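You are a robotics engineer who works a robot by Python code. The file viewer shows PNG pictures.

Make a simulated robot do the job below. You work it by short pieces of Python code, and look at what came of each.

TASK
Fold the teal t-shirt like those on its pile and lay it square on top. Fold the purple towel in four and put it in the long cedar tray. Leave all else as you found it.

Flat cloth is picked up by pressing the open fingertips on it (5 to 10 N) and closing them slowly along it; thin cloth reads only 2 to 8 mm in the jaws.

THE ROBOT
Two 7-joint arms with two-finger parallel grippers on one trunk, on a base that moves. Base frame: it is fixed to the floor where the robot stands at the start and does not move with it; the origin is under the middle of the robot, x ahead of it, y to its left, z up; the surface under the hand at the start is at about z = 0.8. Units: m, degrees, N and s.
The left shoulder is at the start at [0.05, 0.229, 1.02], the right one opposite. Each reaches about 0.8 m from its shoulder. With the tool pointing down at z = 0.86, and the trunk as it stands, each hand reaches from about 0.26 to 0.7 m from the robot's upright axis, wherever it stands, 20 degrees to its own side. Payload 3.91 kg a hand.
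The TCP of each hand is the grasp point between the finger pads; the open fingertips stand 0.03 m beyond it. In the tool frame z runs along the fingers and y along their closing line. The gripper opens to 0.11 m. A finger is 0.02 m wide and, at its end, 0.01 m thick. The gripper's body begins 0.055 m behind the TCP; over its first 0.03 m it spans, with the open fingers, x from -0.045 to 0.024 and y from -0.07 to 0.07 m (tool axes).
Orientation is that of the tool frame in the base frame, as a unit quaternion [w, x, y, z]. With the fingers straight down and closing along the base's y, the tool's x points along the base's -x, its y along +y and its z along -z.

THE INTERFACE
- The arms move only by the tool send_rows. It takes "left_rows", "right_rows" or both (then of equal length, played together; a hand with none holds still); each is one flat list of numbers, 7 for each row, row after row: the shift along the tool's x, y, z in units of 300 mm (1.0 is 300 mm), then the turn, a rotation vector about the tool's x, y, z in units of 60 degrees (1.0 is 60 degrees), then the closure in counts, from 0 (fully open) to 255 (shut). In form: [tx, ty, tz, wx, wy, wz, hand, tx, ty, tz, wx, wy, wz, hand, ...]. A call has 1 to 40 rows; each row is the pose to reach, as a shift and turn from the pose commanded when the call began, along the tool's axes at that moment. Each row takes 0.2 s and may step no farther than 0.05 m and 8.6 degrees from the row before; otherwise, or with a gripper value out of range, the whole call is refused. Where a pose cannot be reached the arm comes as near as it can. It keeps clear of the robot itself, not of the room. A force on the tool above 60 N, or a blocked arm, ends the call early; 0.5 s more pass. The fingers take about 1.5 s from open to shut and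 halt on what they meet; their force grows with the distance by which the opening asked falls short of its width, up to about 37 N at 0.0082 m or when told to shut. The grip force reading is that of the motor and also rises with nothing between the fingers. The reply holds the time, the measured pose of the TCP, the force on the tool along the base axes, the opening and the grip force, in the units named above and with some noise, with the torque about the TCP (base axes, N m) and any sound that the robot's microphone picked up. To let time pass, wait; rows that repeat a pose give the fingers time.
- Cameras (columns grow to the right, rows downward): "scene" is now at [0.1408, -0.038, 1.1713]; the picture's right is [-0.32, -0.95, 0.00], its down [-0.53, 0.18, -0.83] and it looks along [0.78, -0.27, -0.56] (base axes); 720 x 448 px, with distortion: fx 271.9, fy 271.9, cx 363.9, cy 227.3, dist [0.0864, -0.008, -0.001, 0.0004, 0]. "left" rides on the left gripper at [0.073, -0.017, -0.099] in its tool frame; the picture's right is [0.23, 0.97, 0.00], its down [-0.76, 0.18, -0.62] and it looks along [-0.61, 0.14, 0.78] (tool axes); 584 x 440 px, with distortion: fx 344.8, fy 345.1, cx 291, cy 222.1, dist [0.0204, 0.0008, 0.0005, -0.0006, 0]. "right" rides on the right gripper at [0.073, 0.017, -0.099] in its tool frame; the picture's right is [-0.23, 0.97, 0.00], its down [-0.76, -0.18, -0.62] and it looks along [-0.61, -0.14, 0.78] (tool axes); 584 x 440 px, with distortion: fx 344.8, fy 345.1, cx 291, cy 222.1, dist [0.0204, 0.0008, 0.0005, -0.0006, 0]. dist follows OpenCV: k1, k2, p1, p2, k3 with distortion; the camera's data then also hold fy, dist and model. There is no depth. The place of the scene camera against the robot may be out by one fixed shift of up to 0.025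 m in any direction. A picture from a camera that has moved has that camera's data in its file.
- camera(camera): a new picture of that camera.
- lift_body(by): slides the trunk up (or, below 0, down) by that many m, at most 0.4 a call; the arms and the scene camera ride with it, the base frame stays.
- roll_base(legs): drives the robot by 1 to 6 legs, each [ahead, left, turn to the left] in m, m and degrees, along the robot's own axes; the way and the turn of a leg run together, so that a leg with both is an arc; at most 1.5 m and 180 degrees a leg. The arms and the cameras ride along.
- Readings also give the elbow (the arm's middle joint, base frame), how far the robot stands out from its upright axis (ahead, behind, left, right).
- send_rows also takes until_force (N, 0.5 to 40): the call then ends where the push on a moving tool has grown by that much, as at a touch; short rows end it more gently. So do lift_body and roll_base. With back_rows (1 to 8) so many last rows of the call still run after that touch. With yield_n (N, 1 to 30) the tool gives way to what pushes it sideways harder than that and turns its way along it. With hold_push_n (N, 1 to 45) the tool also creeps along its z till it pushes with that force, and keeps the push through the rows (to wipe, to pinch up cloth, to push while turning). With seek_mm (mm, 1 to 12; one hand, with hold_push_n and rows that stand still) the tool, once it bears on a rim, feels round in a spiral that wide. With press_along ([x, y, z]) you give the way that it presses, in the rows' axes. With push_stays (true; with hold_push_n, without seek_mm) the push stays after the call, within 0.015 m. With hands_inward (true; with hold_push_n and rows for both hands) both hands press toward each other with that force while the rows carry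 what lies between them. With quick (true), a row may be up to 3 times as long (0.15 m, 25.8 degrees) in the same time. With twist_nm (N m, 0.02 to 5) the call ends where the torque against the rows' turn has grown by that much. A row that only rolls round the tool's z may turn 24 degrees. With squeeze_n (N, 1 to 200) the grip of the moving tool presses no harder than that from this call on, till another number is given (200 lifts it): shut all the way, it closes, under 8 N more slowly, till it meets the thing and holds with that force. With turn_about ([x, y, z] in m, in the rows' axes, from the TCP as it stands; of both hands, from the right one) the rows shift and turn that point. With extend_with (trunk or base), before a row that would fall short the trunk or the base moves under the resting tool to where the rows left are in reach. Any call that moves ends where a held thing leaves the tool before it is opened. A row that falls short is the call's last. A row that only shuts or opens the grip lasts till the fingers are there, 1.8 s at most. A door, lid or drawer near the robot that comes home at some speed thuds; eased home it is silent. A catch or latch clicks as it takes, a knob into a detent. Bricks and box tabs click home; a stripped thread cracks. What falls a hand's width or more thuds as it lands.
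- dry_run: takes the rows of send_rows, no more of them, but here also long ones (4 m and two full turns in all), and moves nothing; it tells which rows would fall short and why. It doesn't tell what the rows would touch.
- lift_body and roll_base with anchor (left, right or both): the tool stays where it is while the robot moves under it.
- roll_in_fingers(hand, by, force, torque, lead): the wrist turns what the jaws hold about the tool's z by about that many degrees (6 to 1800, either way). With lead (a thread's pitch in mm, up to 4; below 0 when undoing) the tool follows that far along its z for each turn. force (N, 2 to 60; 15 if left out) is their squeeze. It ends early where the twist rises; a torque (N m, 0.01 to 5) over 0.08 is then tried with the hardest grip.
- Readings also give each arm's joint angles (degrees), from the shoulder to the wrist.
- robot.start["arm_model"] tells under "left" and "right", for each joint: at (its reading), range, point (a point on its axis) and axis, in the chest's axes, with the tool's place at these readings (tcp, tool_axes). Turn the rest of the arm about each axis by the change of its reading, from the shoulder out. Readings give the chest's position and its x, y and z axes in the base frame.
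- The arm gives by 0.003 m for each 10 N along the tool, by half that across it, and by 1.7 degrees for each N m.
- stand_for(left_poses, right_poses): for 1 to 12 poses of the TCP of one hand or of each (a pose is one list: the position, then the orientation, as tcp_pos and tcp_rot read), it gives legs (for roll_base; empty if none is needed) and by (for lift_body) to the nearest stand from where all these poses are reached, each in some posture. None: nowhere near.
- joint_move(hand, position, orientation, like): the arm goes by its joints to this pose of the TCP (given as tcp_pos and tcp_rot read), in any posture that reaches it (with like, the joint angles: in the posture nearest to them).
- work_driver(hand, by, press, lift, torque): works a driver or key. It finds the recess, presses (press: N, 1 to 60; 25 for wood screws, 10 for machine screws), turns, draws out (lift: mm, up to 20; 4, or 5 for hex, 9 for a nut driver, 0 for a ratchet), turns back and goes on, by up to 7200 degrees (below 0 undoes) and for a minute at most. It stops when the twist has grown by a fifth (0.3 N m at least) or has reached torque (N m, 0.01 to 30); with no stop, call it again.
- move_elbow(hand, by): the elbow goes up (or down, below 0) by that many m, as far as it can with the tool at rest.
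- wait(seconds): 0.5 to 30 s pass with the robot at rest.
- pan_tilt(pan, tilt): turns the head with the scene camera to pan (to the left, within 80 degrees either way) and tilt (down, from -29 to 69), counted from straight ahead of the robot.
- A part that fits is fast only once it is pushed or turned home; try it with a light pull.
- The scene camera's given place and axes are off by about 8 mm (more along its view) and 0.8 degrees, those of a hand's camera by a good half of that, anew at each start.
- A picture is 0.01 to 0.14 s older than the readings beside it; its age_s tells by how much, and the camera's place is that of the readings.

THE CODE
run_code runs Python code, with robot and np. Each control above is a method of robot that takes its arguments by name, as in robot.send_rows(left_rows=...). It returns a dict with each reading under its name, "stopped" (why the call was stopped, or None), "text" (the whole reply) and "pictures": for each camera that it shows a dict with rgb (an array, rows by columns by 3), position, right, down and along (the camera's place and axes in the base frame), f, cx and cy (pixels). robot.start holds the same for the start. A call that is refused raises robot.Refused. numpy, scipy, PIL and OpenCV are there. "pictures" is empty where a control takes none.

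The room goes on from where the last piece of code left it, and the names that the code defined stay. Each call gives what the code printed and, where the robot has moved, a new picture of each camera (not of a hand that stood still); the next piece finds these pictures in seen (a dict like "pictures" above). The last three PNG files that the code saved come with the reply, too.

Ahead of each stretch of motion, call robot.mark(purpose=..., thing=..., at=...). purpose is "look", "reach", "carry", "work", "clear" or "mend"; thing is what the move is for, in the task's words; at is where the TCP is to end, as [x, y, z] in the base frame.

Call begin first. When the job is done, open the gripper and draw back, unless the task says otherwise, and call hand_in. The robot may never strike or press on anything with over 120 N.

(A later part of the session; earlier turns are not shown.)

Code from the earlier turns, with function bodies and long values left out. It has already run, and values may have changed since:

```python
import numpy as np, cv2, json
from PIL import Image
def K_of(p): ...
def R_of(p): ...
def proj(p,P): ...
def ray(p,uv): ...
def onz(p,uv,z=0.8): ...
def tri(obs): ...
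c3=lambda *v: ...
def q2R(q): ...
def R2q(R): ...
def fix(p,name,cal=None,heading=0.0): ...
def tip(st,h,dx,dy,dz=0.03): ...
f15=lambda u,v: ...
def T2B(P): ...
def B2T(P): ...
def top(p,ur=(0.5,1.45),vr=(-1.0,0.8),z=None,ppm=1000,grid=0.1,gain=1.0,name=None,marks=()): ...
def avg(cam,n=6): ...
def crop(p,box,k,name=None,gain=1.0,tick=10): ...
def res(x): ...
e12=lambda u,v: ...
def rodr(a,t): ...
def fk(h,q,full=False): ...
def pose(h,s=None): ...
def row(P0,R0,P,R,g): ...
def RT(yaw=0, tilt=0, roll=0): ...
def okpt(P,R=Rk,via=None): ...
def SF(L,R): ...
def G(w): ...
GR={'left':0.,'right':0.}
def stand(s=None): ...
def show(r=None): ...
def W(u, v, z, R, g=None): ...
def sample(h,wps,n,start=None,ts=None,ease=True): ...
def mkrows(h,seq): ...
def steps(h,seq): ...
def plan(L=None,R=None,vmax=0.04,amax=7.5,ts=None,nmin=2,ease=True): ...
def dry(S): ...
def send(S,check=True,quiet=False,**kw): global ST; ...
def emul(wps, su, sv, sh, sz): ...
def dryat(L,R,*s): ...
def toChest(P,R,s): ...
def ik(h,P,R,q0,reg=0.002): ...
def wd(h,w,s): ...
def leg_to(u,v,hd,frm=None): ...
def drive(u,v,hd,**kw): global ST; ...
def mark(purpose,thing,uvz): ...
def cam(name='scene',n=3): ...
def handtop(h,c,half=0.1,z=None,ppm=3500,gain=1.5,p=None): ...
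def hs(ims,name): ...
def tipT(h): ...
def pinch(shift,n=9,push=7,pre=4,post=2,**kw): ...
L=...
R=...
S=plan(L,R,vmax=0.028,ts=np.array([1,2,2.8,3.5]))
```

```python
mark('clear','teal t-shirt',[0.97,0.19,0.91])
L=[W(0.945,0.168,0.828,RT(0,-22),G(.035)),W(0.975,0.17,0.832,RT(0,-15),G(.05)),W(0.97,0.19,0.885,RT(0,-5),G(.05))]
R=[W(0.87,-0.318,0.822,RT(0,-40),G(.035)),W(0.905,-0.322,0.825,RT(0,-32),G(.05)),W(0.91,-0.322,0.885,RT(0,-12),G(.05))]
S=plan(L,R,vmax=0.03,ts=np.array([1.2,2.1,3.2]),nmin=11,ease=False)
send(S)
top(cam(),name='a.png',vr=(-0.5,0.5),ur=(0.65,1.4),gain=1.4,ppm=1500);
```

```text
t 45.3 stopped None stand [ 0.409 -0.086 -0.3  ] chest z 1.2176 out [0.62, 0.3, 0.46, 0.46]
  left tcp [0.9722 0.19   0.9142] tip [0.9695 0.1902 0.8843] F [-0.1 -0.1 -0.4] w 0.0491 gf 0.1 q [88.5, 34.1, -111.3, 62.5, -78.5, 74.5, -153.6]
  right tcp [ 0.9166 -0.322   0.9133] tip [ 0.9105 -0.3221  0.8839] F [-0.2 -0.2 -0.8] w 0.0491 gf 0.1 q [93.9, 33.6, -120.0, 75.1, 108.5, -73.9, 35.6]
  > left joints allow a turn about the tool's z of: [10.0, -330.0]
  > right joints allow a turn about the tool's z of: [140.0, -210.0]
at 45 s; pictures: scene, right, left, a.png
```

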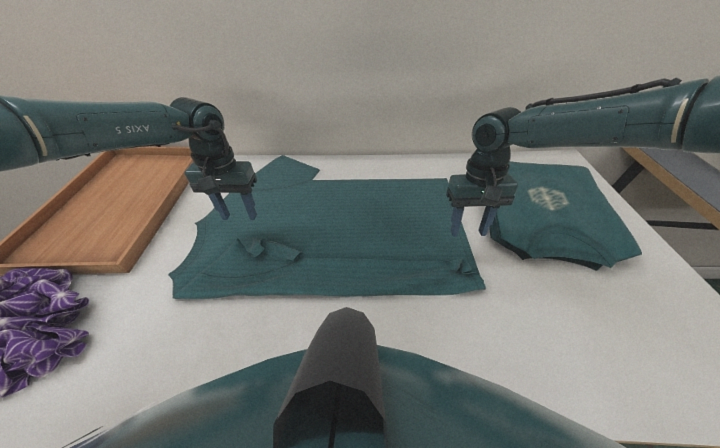

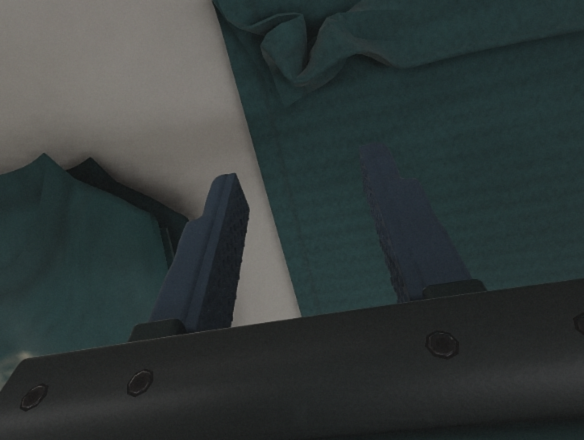

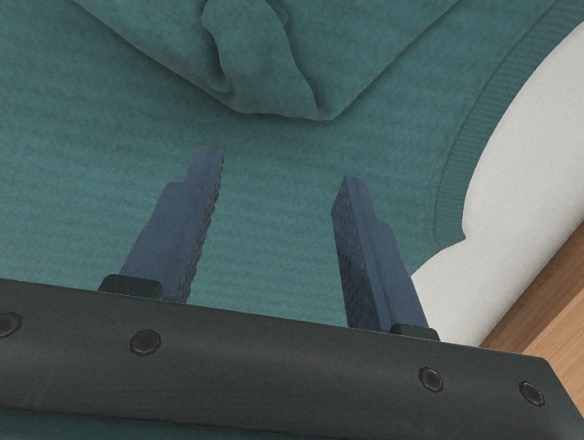

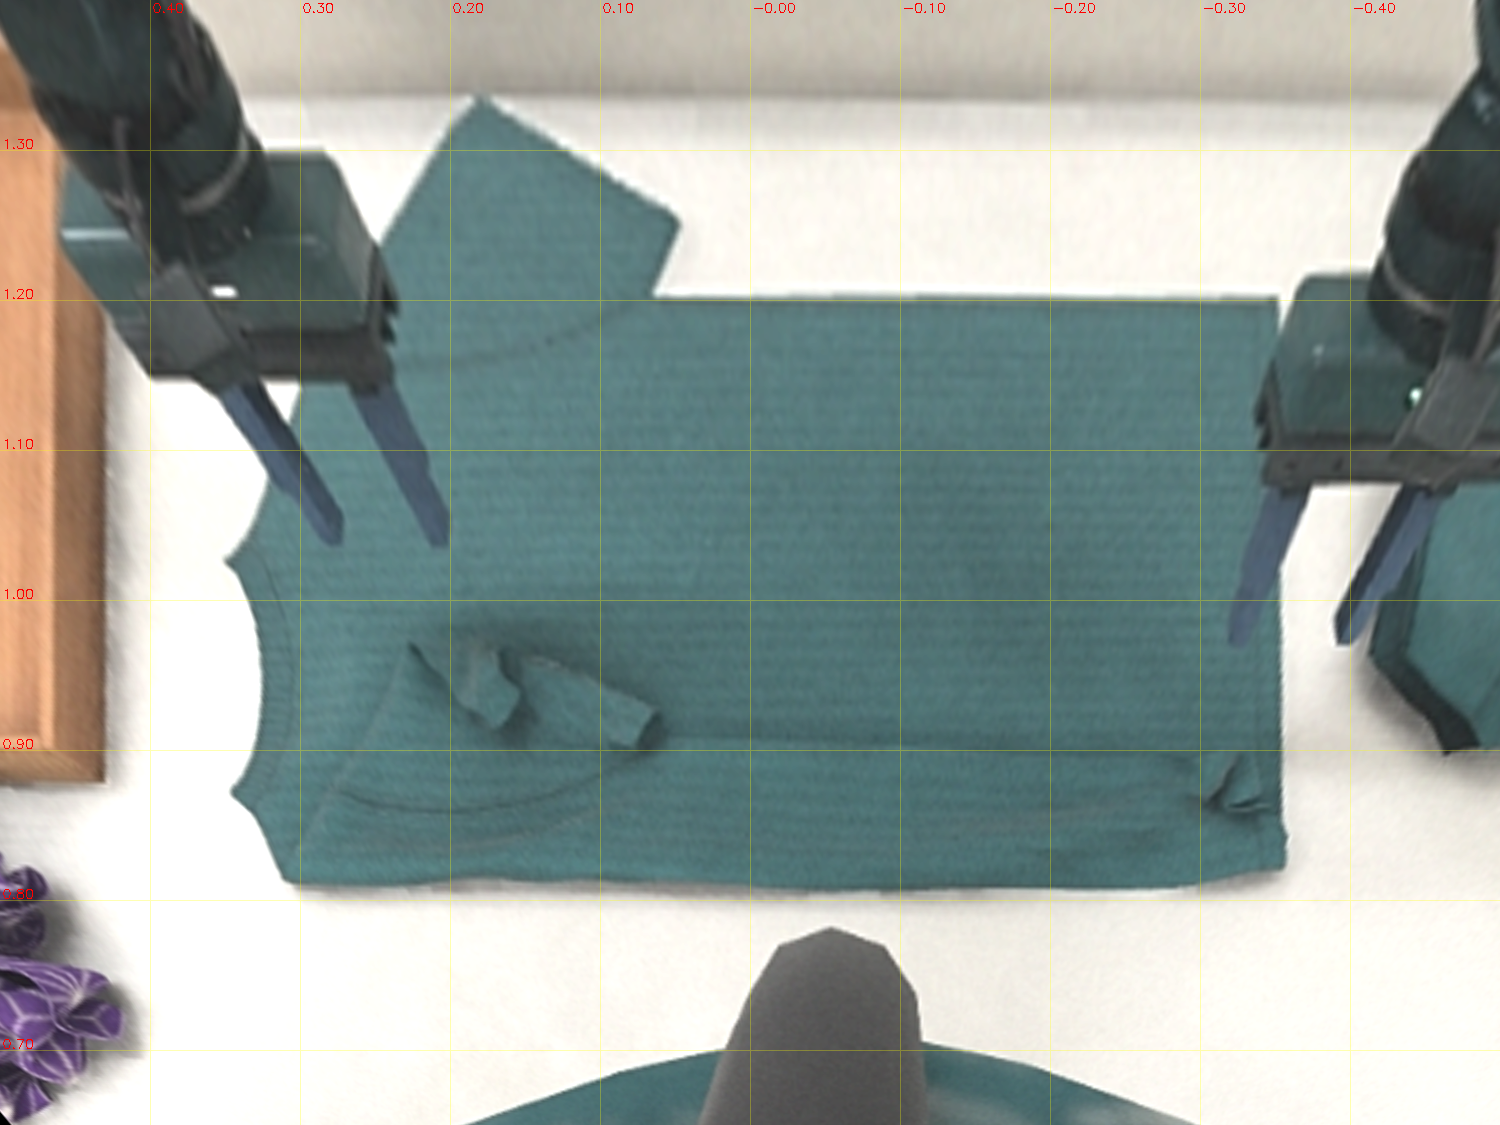

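```python
mark('reach','teal t-shirt',[0.875,0.15,0.86])
L=[W(0.91,0.17,0.875,RT(0,0),G(.05)),W(0.872,0.15,0.83,RT(0,0),G(.05))]
R=[W(0.86,-0.31,0.87,RT(0,0),G(.02)),W(0.835,-0.305,0.83,RT(0,0),G(.012))]
send(plan(L,R,vmax=0.03))
La=cam('left'); Ra=cam('right'); Sa=cam()
crop(La,(0,0,584,330),2.5,'a.png',gain=1.3); crop(Ra,(0,0,584,330),2.5,'b.png',gain=2.2); crop(Sa,(160,200,500,310),5,'c.png',gain=1.6);
```

```text
t 46.8 stopped None stand [ 0.409 -0.086 -0.3  ] chest z 1.2215 out [0.51, 0.3, 0.5, 0.5]
  left tcp [0.873  0.1496 0.8605] tip [0.8728 0.1497 0.8305] F [0.  0.2 0.2] w 0.0491 gf 0.0 q [86.3, 43.7, -116.6, 93.5, -94.7, 61.3, -128.4]
  right tcp [ 0.8341 -0.3043  0.861 ] tip [ 0.8341 -0.3043  0.831 ] F [-0.2 -0.2 -0.1] w 0.0122 gf 0.1 q [89.7, 44.0, -122.2, 103.3, 81.6, -58.5, 61.9]
  > left joints allow a turn about the tool's z of: [40.0, -300.0]
  > right joints allow a turn about the tool's z of: [110.0, -230.0]
at 47 s; pictures: scene, right, left, a.png, b.png, c.png
```

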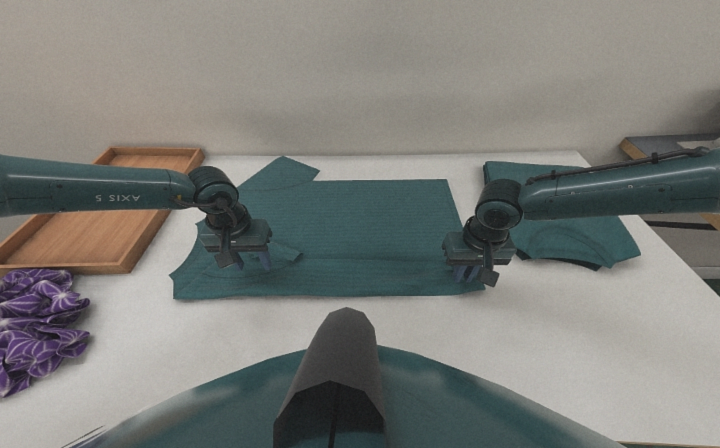

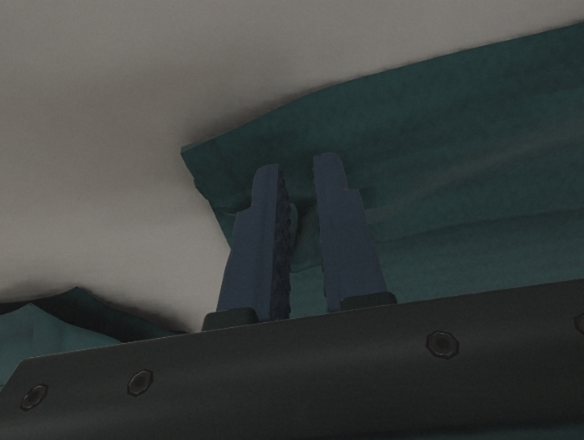

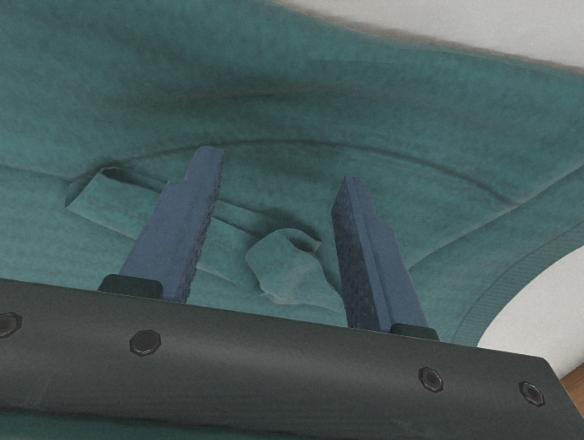

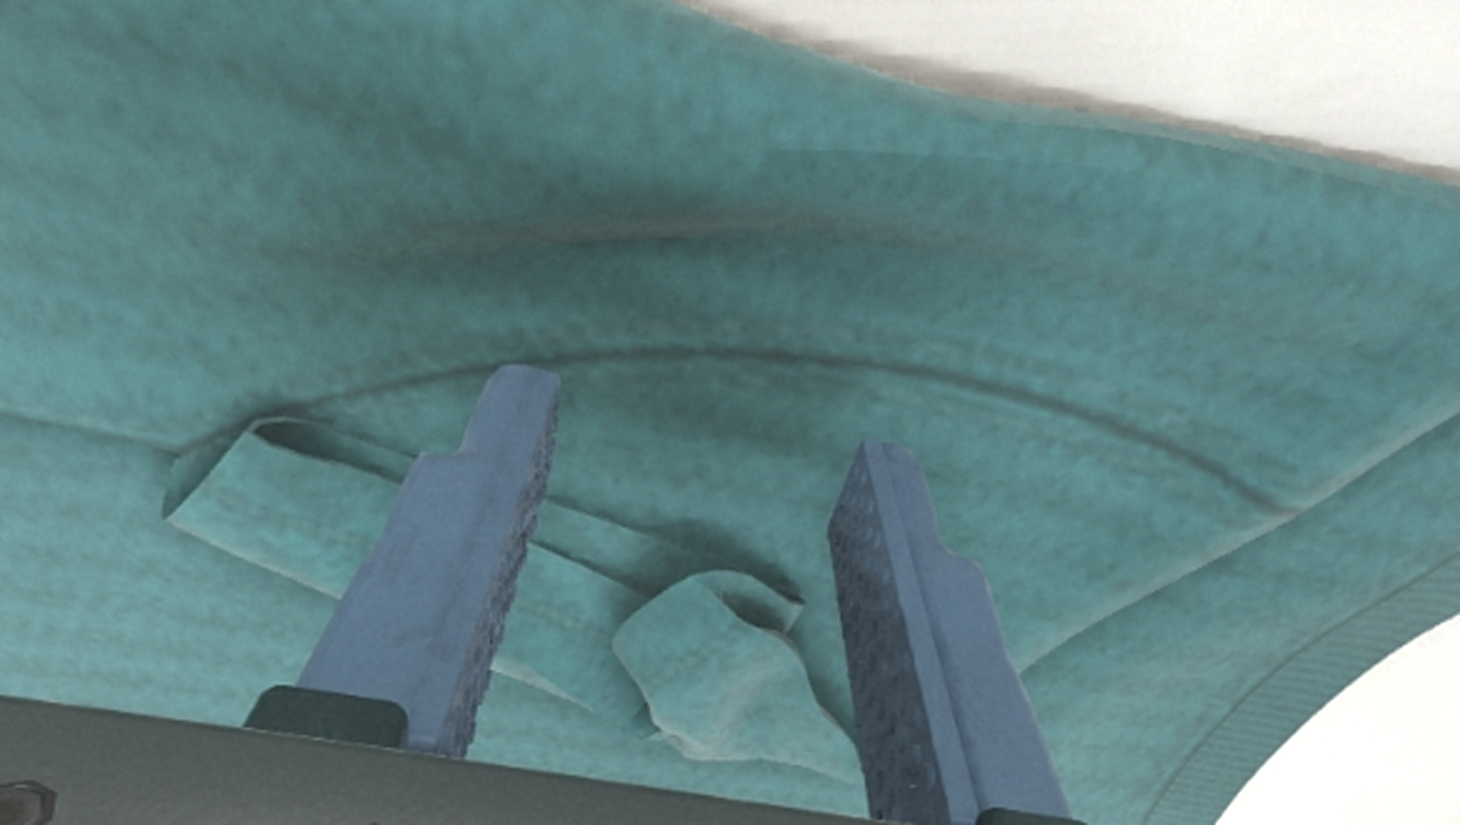

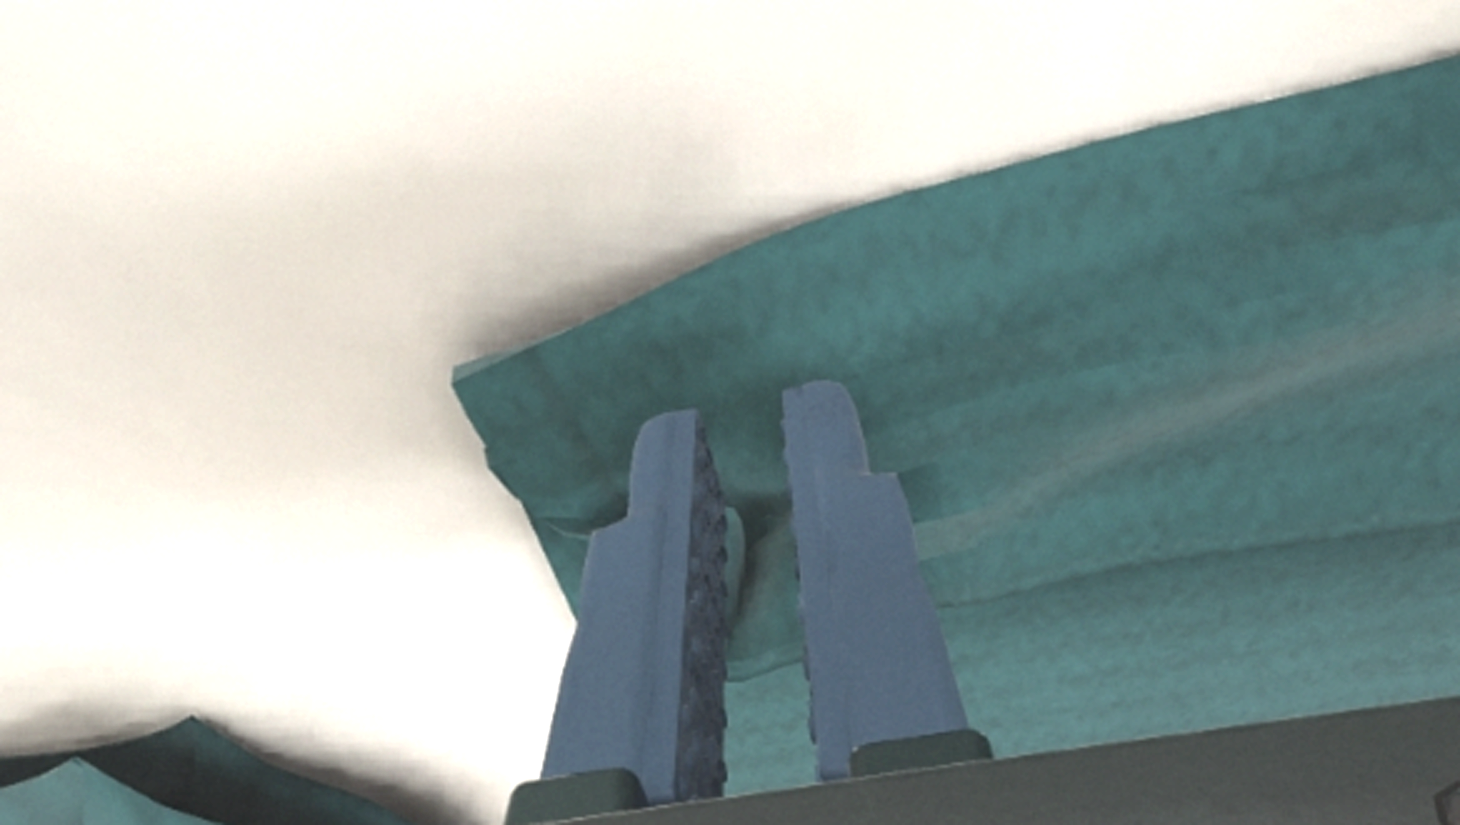

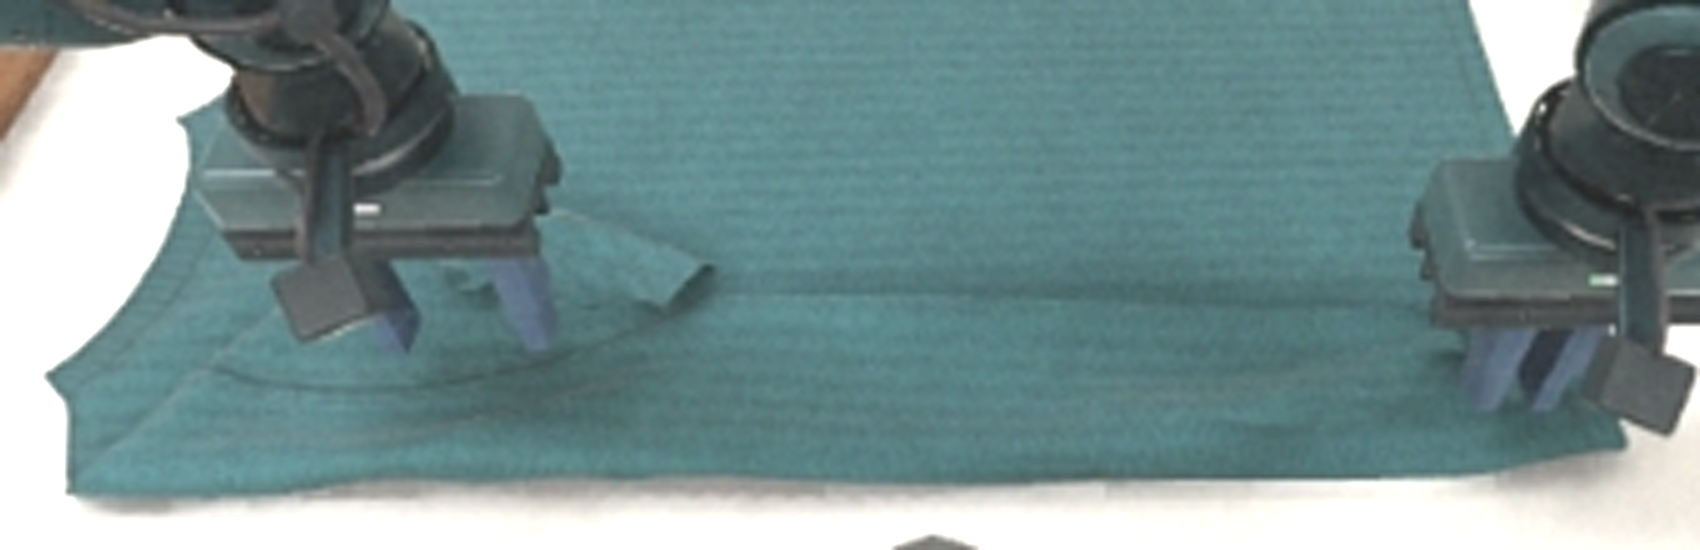

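```python
mark('work','teal t-shirt',[1.03,0.125,0.87])
L=[W(0.89,0.158,0.8125,RT(0,0)),W(0.96,0.143,0.812,RT(0,5)),W(1.035,0.125,0.812,RT(0,10)),W(1.04,0.13,0.85,RT(0,10))]
R=[W(0.845,-0.309,0.8125,RT(0,0)),W(0.885,-0.325,0.811,RT(0,0)),W(0.93,-0.343,0.811,RT(0,0)),W(0.93,-0.34,0.85,RT(0,0))]
send(plan(L,R,vmax=0.02,ts=np.array([.8,2,3.2,4]),ease=False))
top(cam(),name='a.png',vr=(-0.5,0.5),ur=(0.65,1.4),gain=1.4,ppm=1500);
```

```text
t 50.5 stopped None stand [ 0.409 -0.086 -0.3  ] chest z 1.2184 out [0.66, 0.3, 0.41, 0.48]
  left tcp [1.0346 0.1301 0.8809] tip [1.0398 0.13   0.8514] F [-0.3 -0.1  0. ] w 0.0491 gf 0.0 q [83.1, 24.2, -109.5, 54.3, -87.4, 59.4, -148.0]
  right tcp [ 0.9309 -0.3403  0.8798] tip [ 0.9308 -0.3401  0.8498] F [ 0.  -0.1 -0.3] w 0.0122 gf 0.1 q [89.0, 39.1, -116.8, 79.8, 94.9, -62.8, 39.4]
  > left joints allow a turn about the tool's z of: [20.0, -320.0]
  > right joints allow a turn about the tool's z of: [130.0, -210.0]
at 50 s; pictures: scene, right, left, a.png
```

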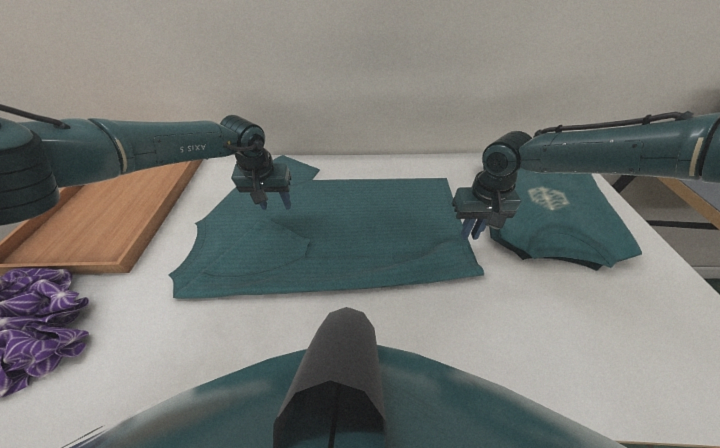

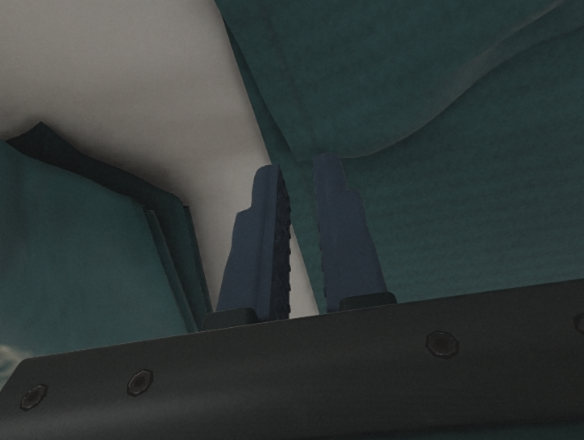

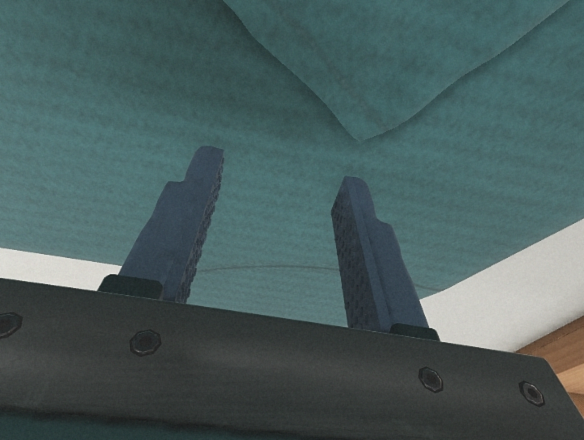

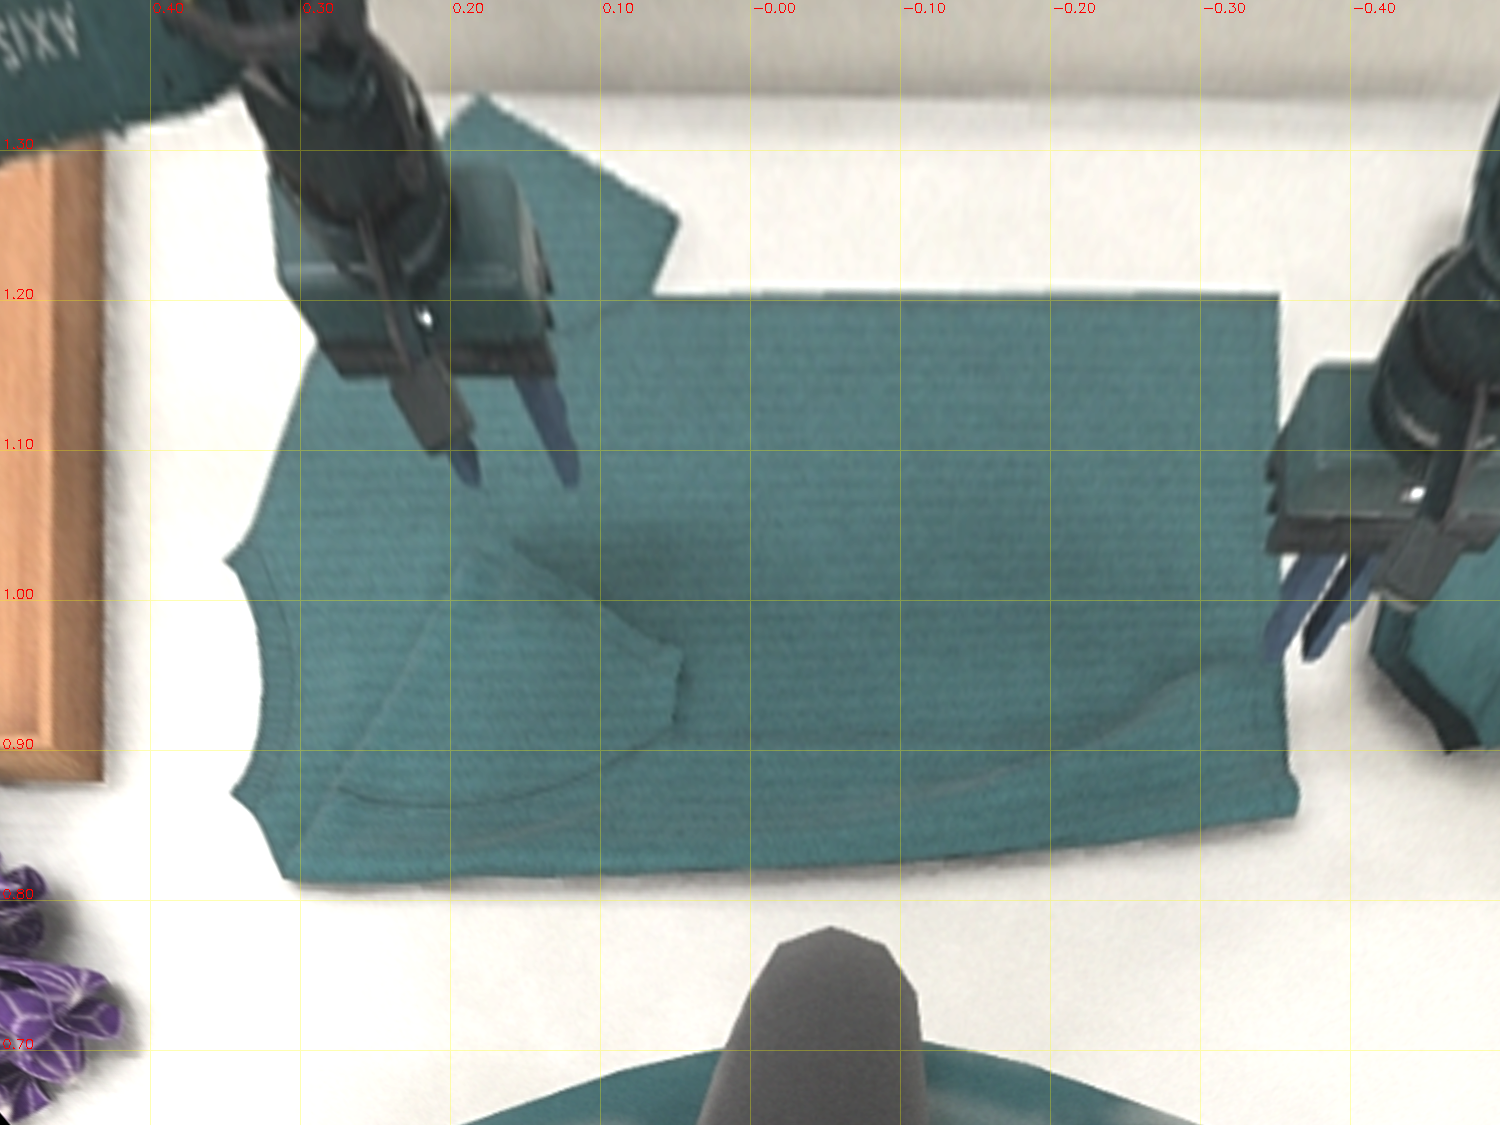

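```python
def enh(im,s=25,k=4):
    g=im.astype(float).mean(2); b=cv2.GaussianBlur(g,(0,0),s); g2=cv2.GaussianBlur(g,(0,0),1.2)
    return np.clip(128+k*128*(g2-b)/(b+5),0,255).astype(np.uint8)
def etop(p,name=None,k=4,s=25,**kw):
    a=top(p,**{**kw,'grid':0}); e=np.dstack([enh(a,s,k)]*3)
    q=dict(p); q['rgb']=np.zeros_like(p['rgb']); gr=top(q,**kw)
    m=gr.max(2)>0; e[m]=(0.6*e[m]+np.clip(gr[m]*1.3,0,255)*0.6).clip(0,255).astype(np.uint8)
    if name: Image.fromarray(e).save(name)
    return e
Sa=cam(n=8); Ra=cam('right',6)
etop(Sa,'a.png',ur=(0.75,1.25),vr=(-0.42,0.42),z=0.806,ppm=2000,grid=0.05)
etop(Ra,'b.png',ur=(0.8,1.1),vr=(-0.42,-0.1),z=0.806,ppm=2500,grid=0.05,k=3);
```

```text
at 50 s; pictures: a.png, b.png
```

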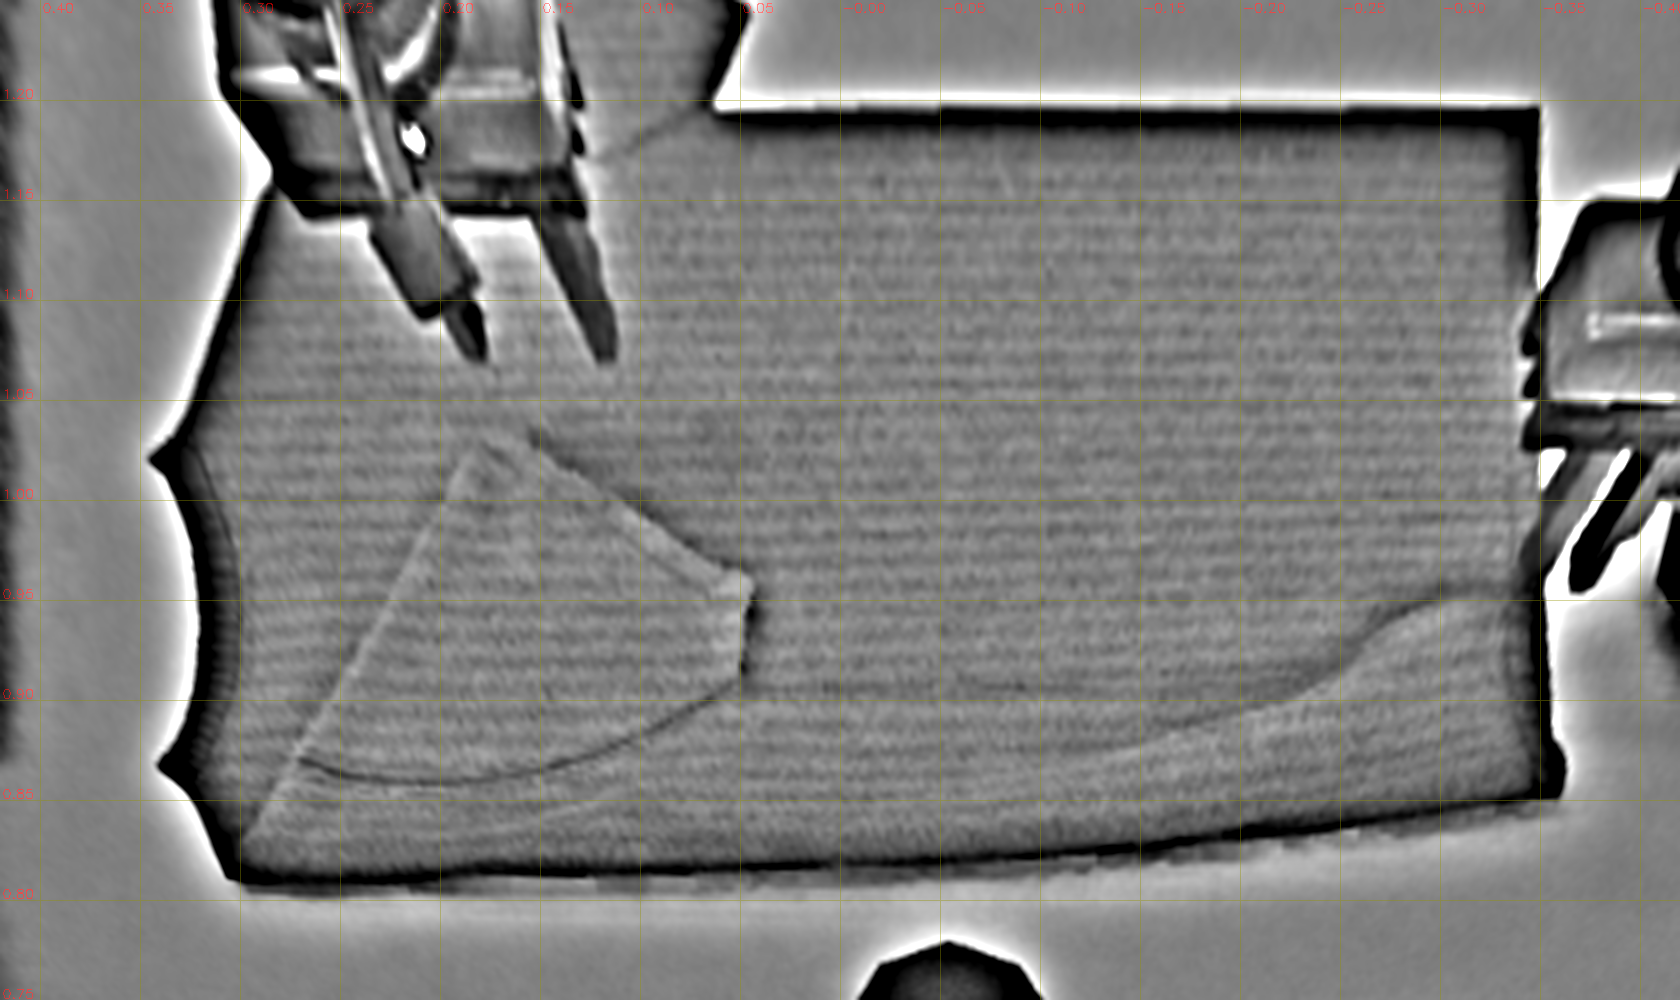

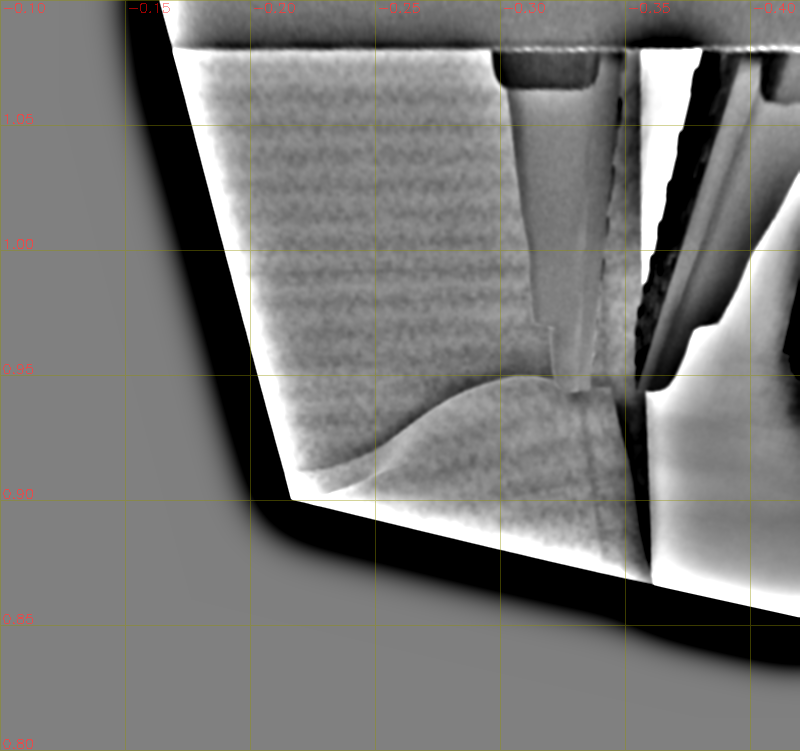

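```python
mark('mend','teal t-shirt',[0.85,-0.29,0.86])
L=[W(1.0,0.16,0.86,RT(0,8),G(.06)),W(0.95,0.195,0.86,RT(0,5),G(.08)),W(0.87,0.235,0.85,RT(0,0),G(.1)),W(0.84,0.24,0.835,RT(0,0),G(.1))]
R=[W(0.925,-0.305,0.83,RT(0,0),G(.06)),W(0.918,-0.298,0.8105,RT(0,0),G(.06)),W(0.858,-0.298,0.8105,RT(0,0),G(.06)),W(0.85,-0.295,0.835,RT(0,0),G(.06))]
send(plan(L,R,vmax=0.022,ts=np.array([1.2,2,3.6,4.3]),ease=False,nmin=14))
Sa=cam(n=6)
top(Sa,name='a.png',vr=(-0.5,0.5),ur=(0.65,1.4),gain=1.4,ppm=1500);
hs([handtop('left',(0.87,0.24),gain=1.2),handtop('right',(0.87,-0.30),gain=1.9)],'b.png')
```

```text
t 54.2 stopped None stand [ 0.409 -0.086 -0.3  ] chest z 1.2175 out [0.48, 0.3, 0.56, 0.49]
  left tcp [0.8401 0.2407 0.8646] tip [0.8403 0.2406 0.8346] F [ 0.  -0.1  0.3] w 0.0993 gf 0.1 q [88.0, 59.9, -118.0, 99.8, -96.9, 60.6, -138.0]
  right tcp [ 0.8498 -0.2952  0.8649] tip [ 0.8499 -0.2954  0.8349] F [-0.2 -0.1 -0.3] w 0.0602 gf 0.1 q [91.4, 40.8, -122.7, 100.4, 84.4, -58.9, 61.1]
  > left joints allow a turn about the tool's z of: [30.0, -310.0]
  > right joints allow a turn about the tool's z of: [110.0, -230.0]
at 54 s; pictures: scene, right, left, a.png, b.png
```

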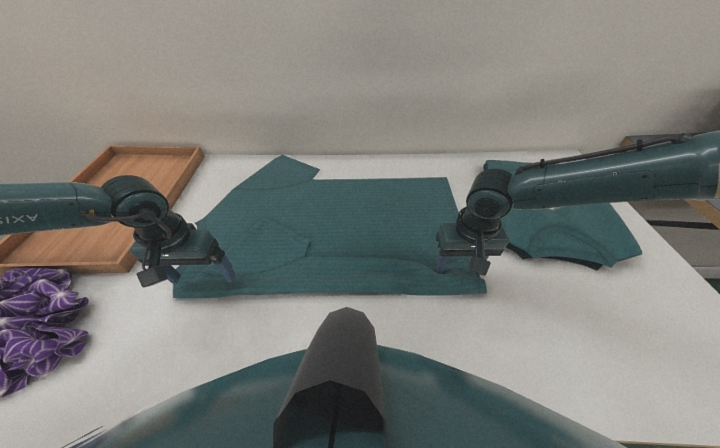

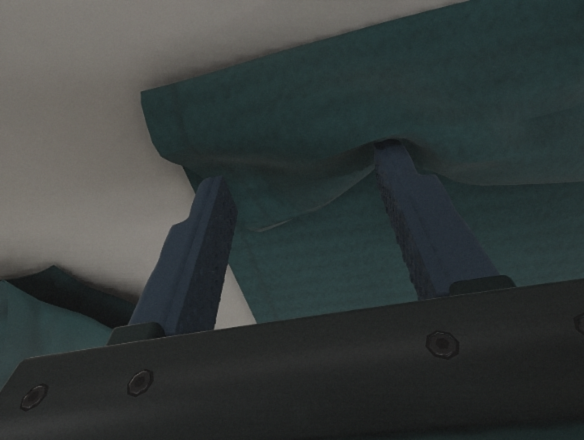

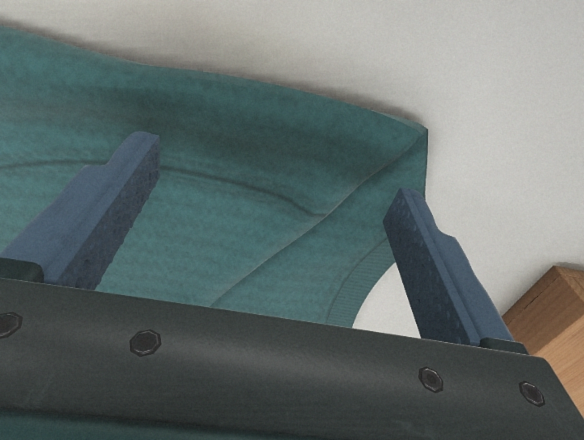

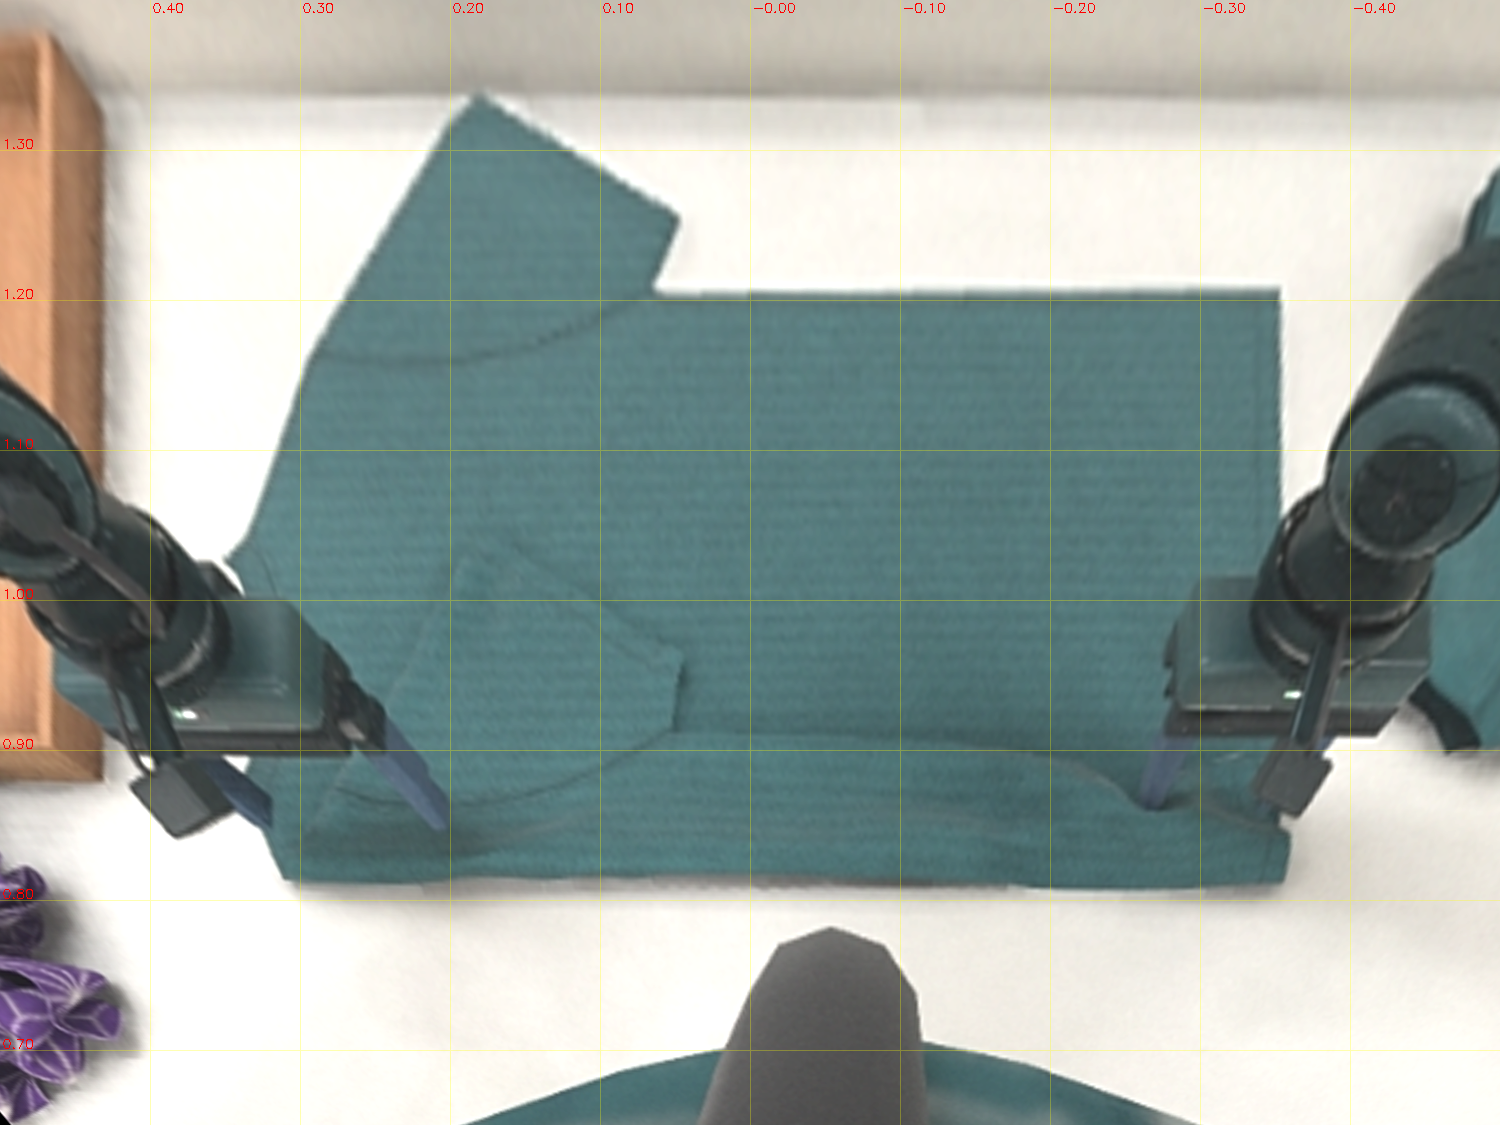

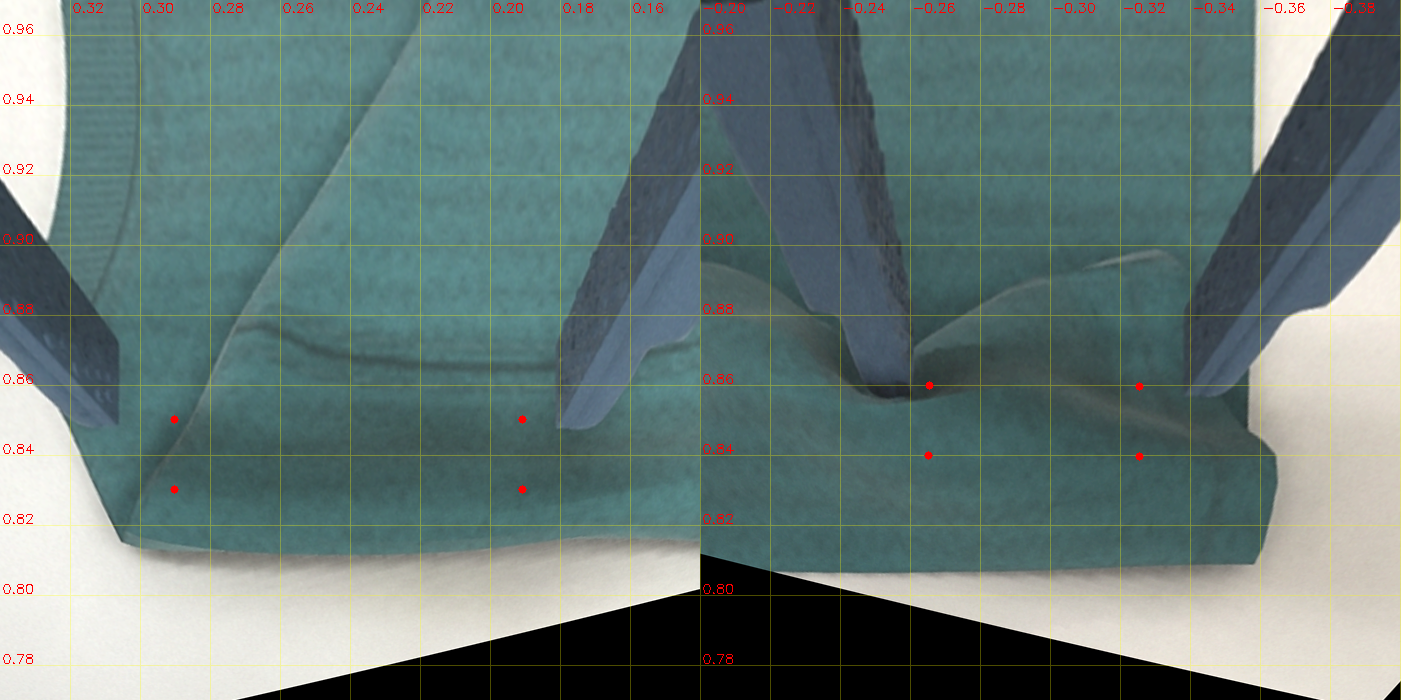

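```python
mark('reach','teal t-shirt',[0.828,-0.30,0.84])
L=[W(0.838,0.25,0.835,RT(0,0),G(.075)),W(0.834,0.26,0.835,RT(0,0),G(.055)),W(0.83,0.263,0.83,RT(0,0),G(.05)),W(0.83,0.263,0.811,RT(0,0),G(.05))]
R=[W(0.885,-0.298,0.835,RT(0,0),G(.06)),W(0.865,-0.30,0.855,RT(0,0),G(.06)),W(0.83,-0.30,0.845,RT(0,0),G(.06)),W(0.826,-0.30,0.811,RT(0,0),G(.06))]
send(plan(L,R,vmax=0.02,ts=np.array([1,1.8,2.6,3.7]),ease=False),quiet=True)
def slide(shift,n,push=6,pre=4,**kw):
    S={}
    for h,d in shift.items():
        P,R=pose(h); g0=GR[h]; d=T2B(d)
        s=np.arange(1,n+1)/n; s=s-0.6*np.sin(2*np.pi*s)/(2*np.pi)
        S[h]=[(P,R,g0)]*pre+[(P+d*x,R,g0) for x in s]
    return send(S,hold_push_n=push,**kw)
mark('work','teal t-shirt',[0.648,-0.30,0.835])
slide({'left':[-0.04,0,0],'right':[-0.04,0,0]},5)
Sa=cam(n=4)
top(Sa,name='a.png',vr=(-0.5,0.5),ur=(0.65,1.4),gain=1.4,ppm=1500);
```

```text
t 59.2 stopped None stand [ 0.409 -0.086 -0.3  ] chest z 1.2188 out [0.43, 0.3, 0.58, 0.51]
  left tcp [0.7918 0.2624 0.8363] tip [0.7918 0.2624 0.8063] F [1.9 0.  6.2] w 0.0502 gf 0.1 q [83.8, 66.7, -119.8, 105.4, -103.5, 56.7, -136.9]
  right tcp [ 0.7866 -0.2991  0.8379] tip [ 0.7866 -0.2989  0.8079] F [1.7 0.2 5.4] w 0.0602 gf 0.1 q [87.4, 45.9, -124.9, 111.2, 72.8, -56.6, 71.2]
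  > left joints allow a turn about the tool's z of: [30.0, -310.0]
  > right joints allow a turn about the tool's z of: [100.0, -240.0]
at 59 s; pictures: scene, right, left, a.png
```

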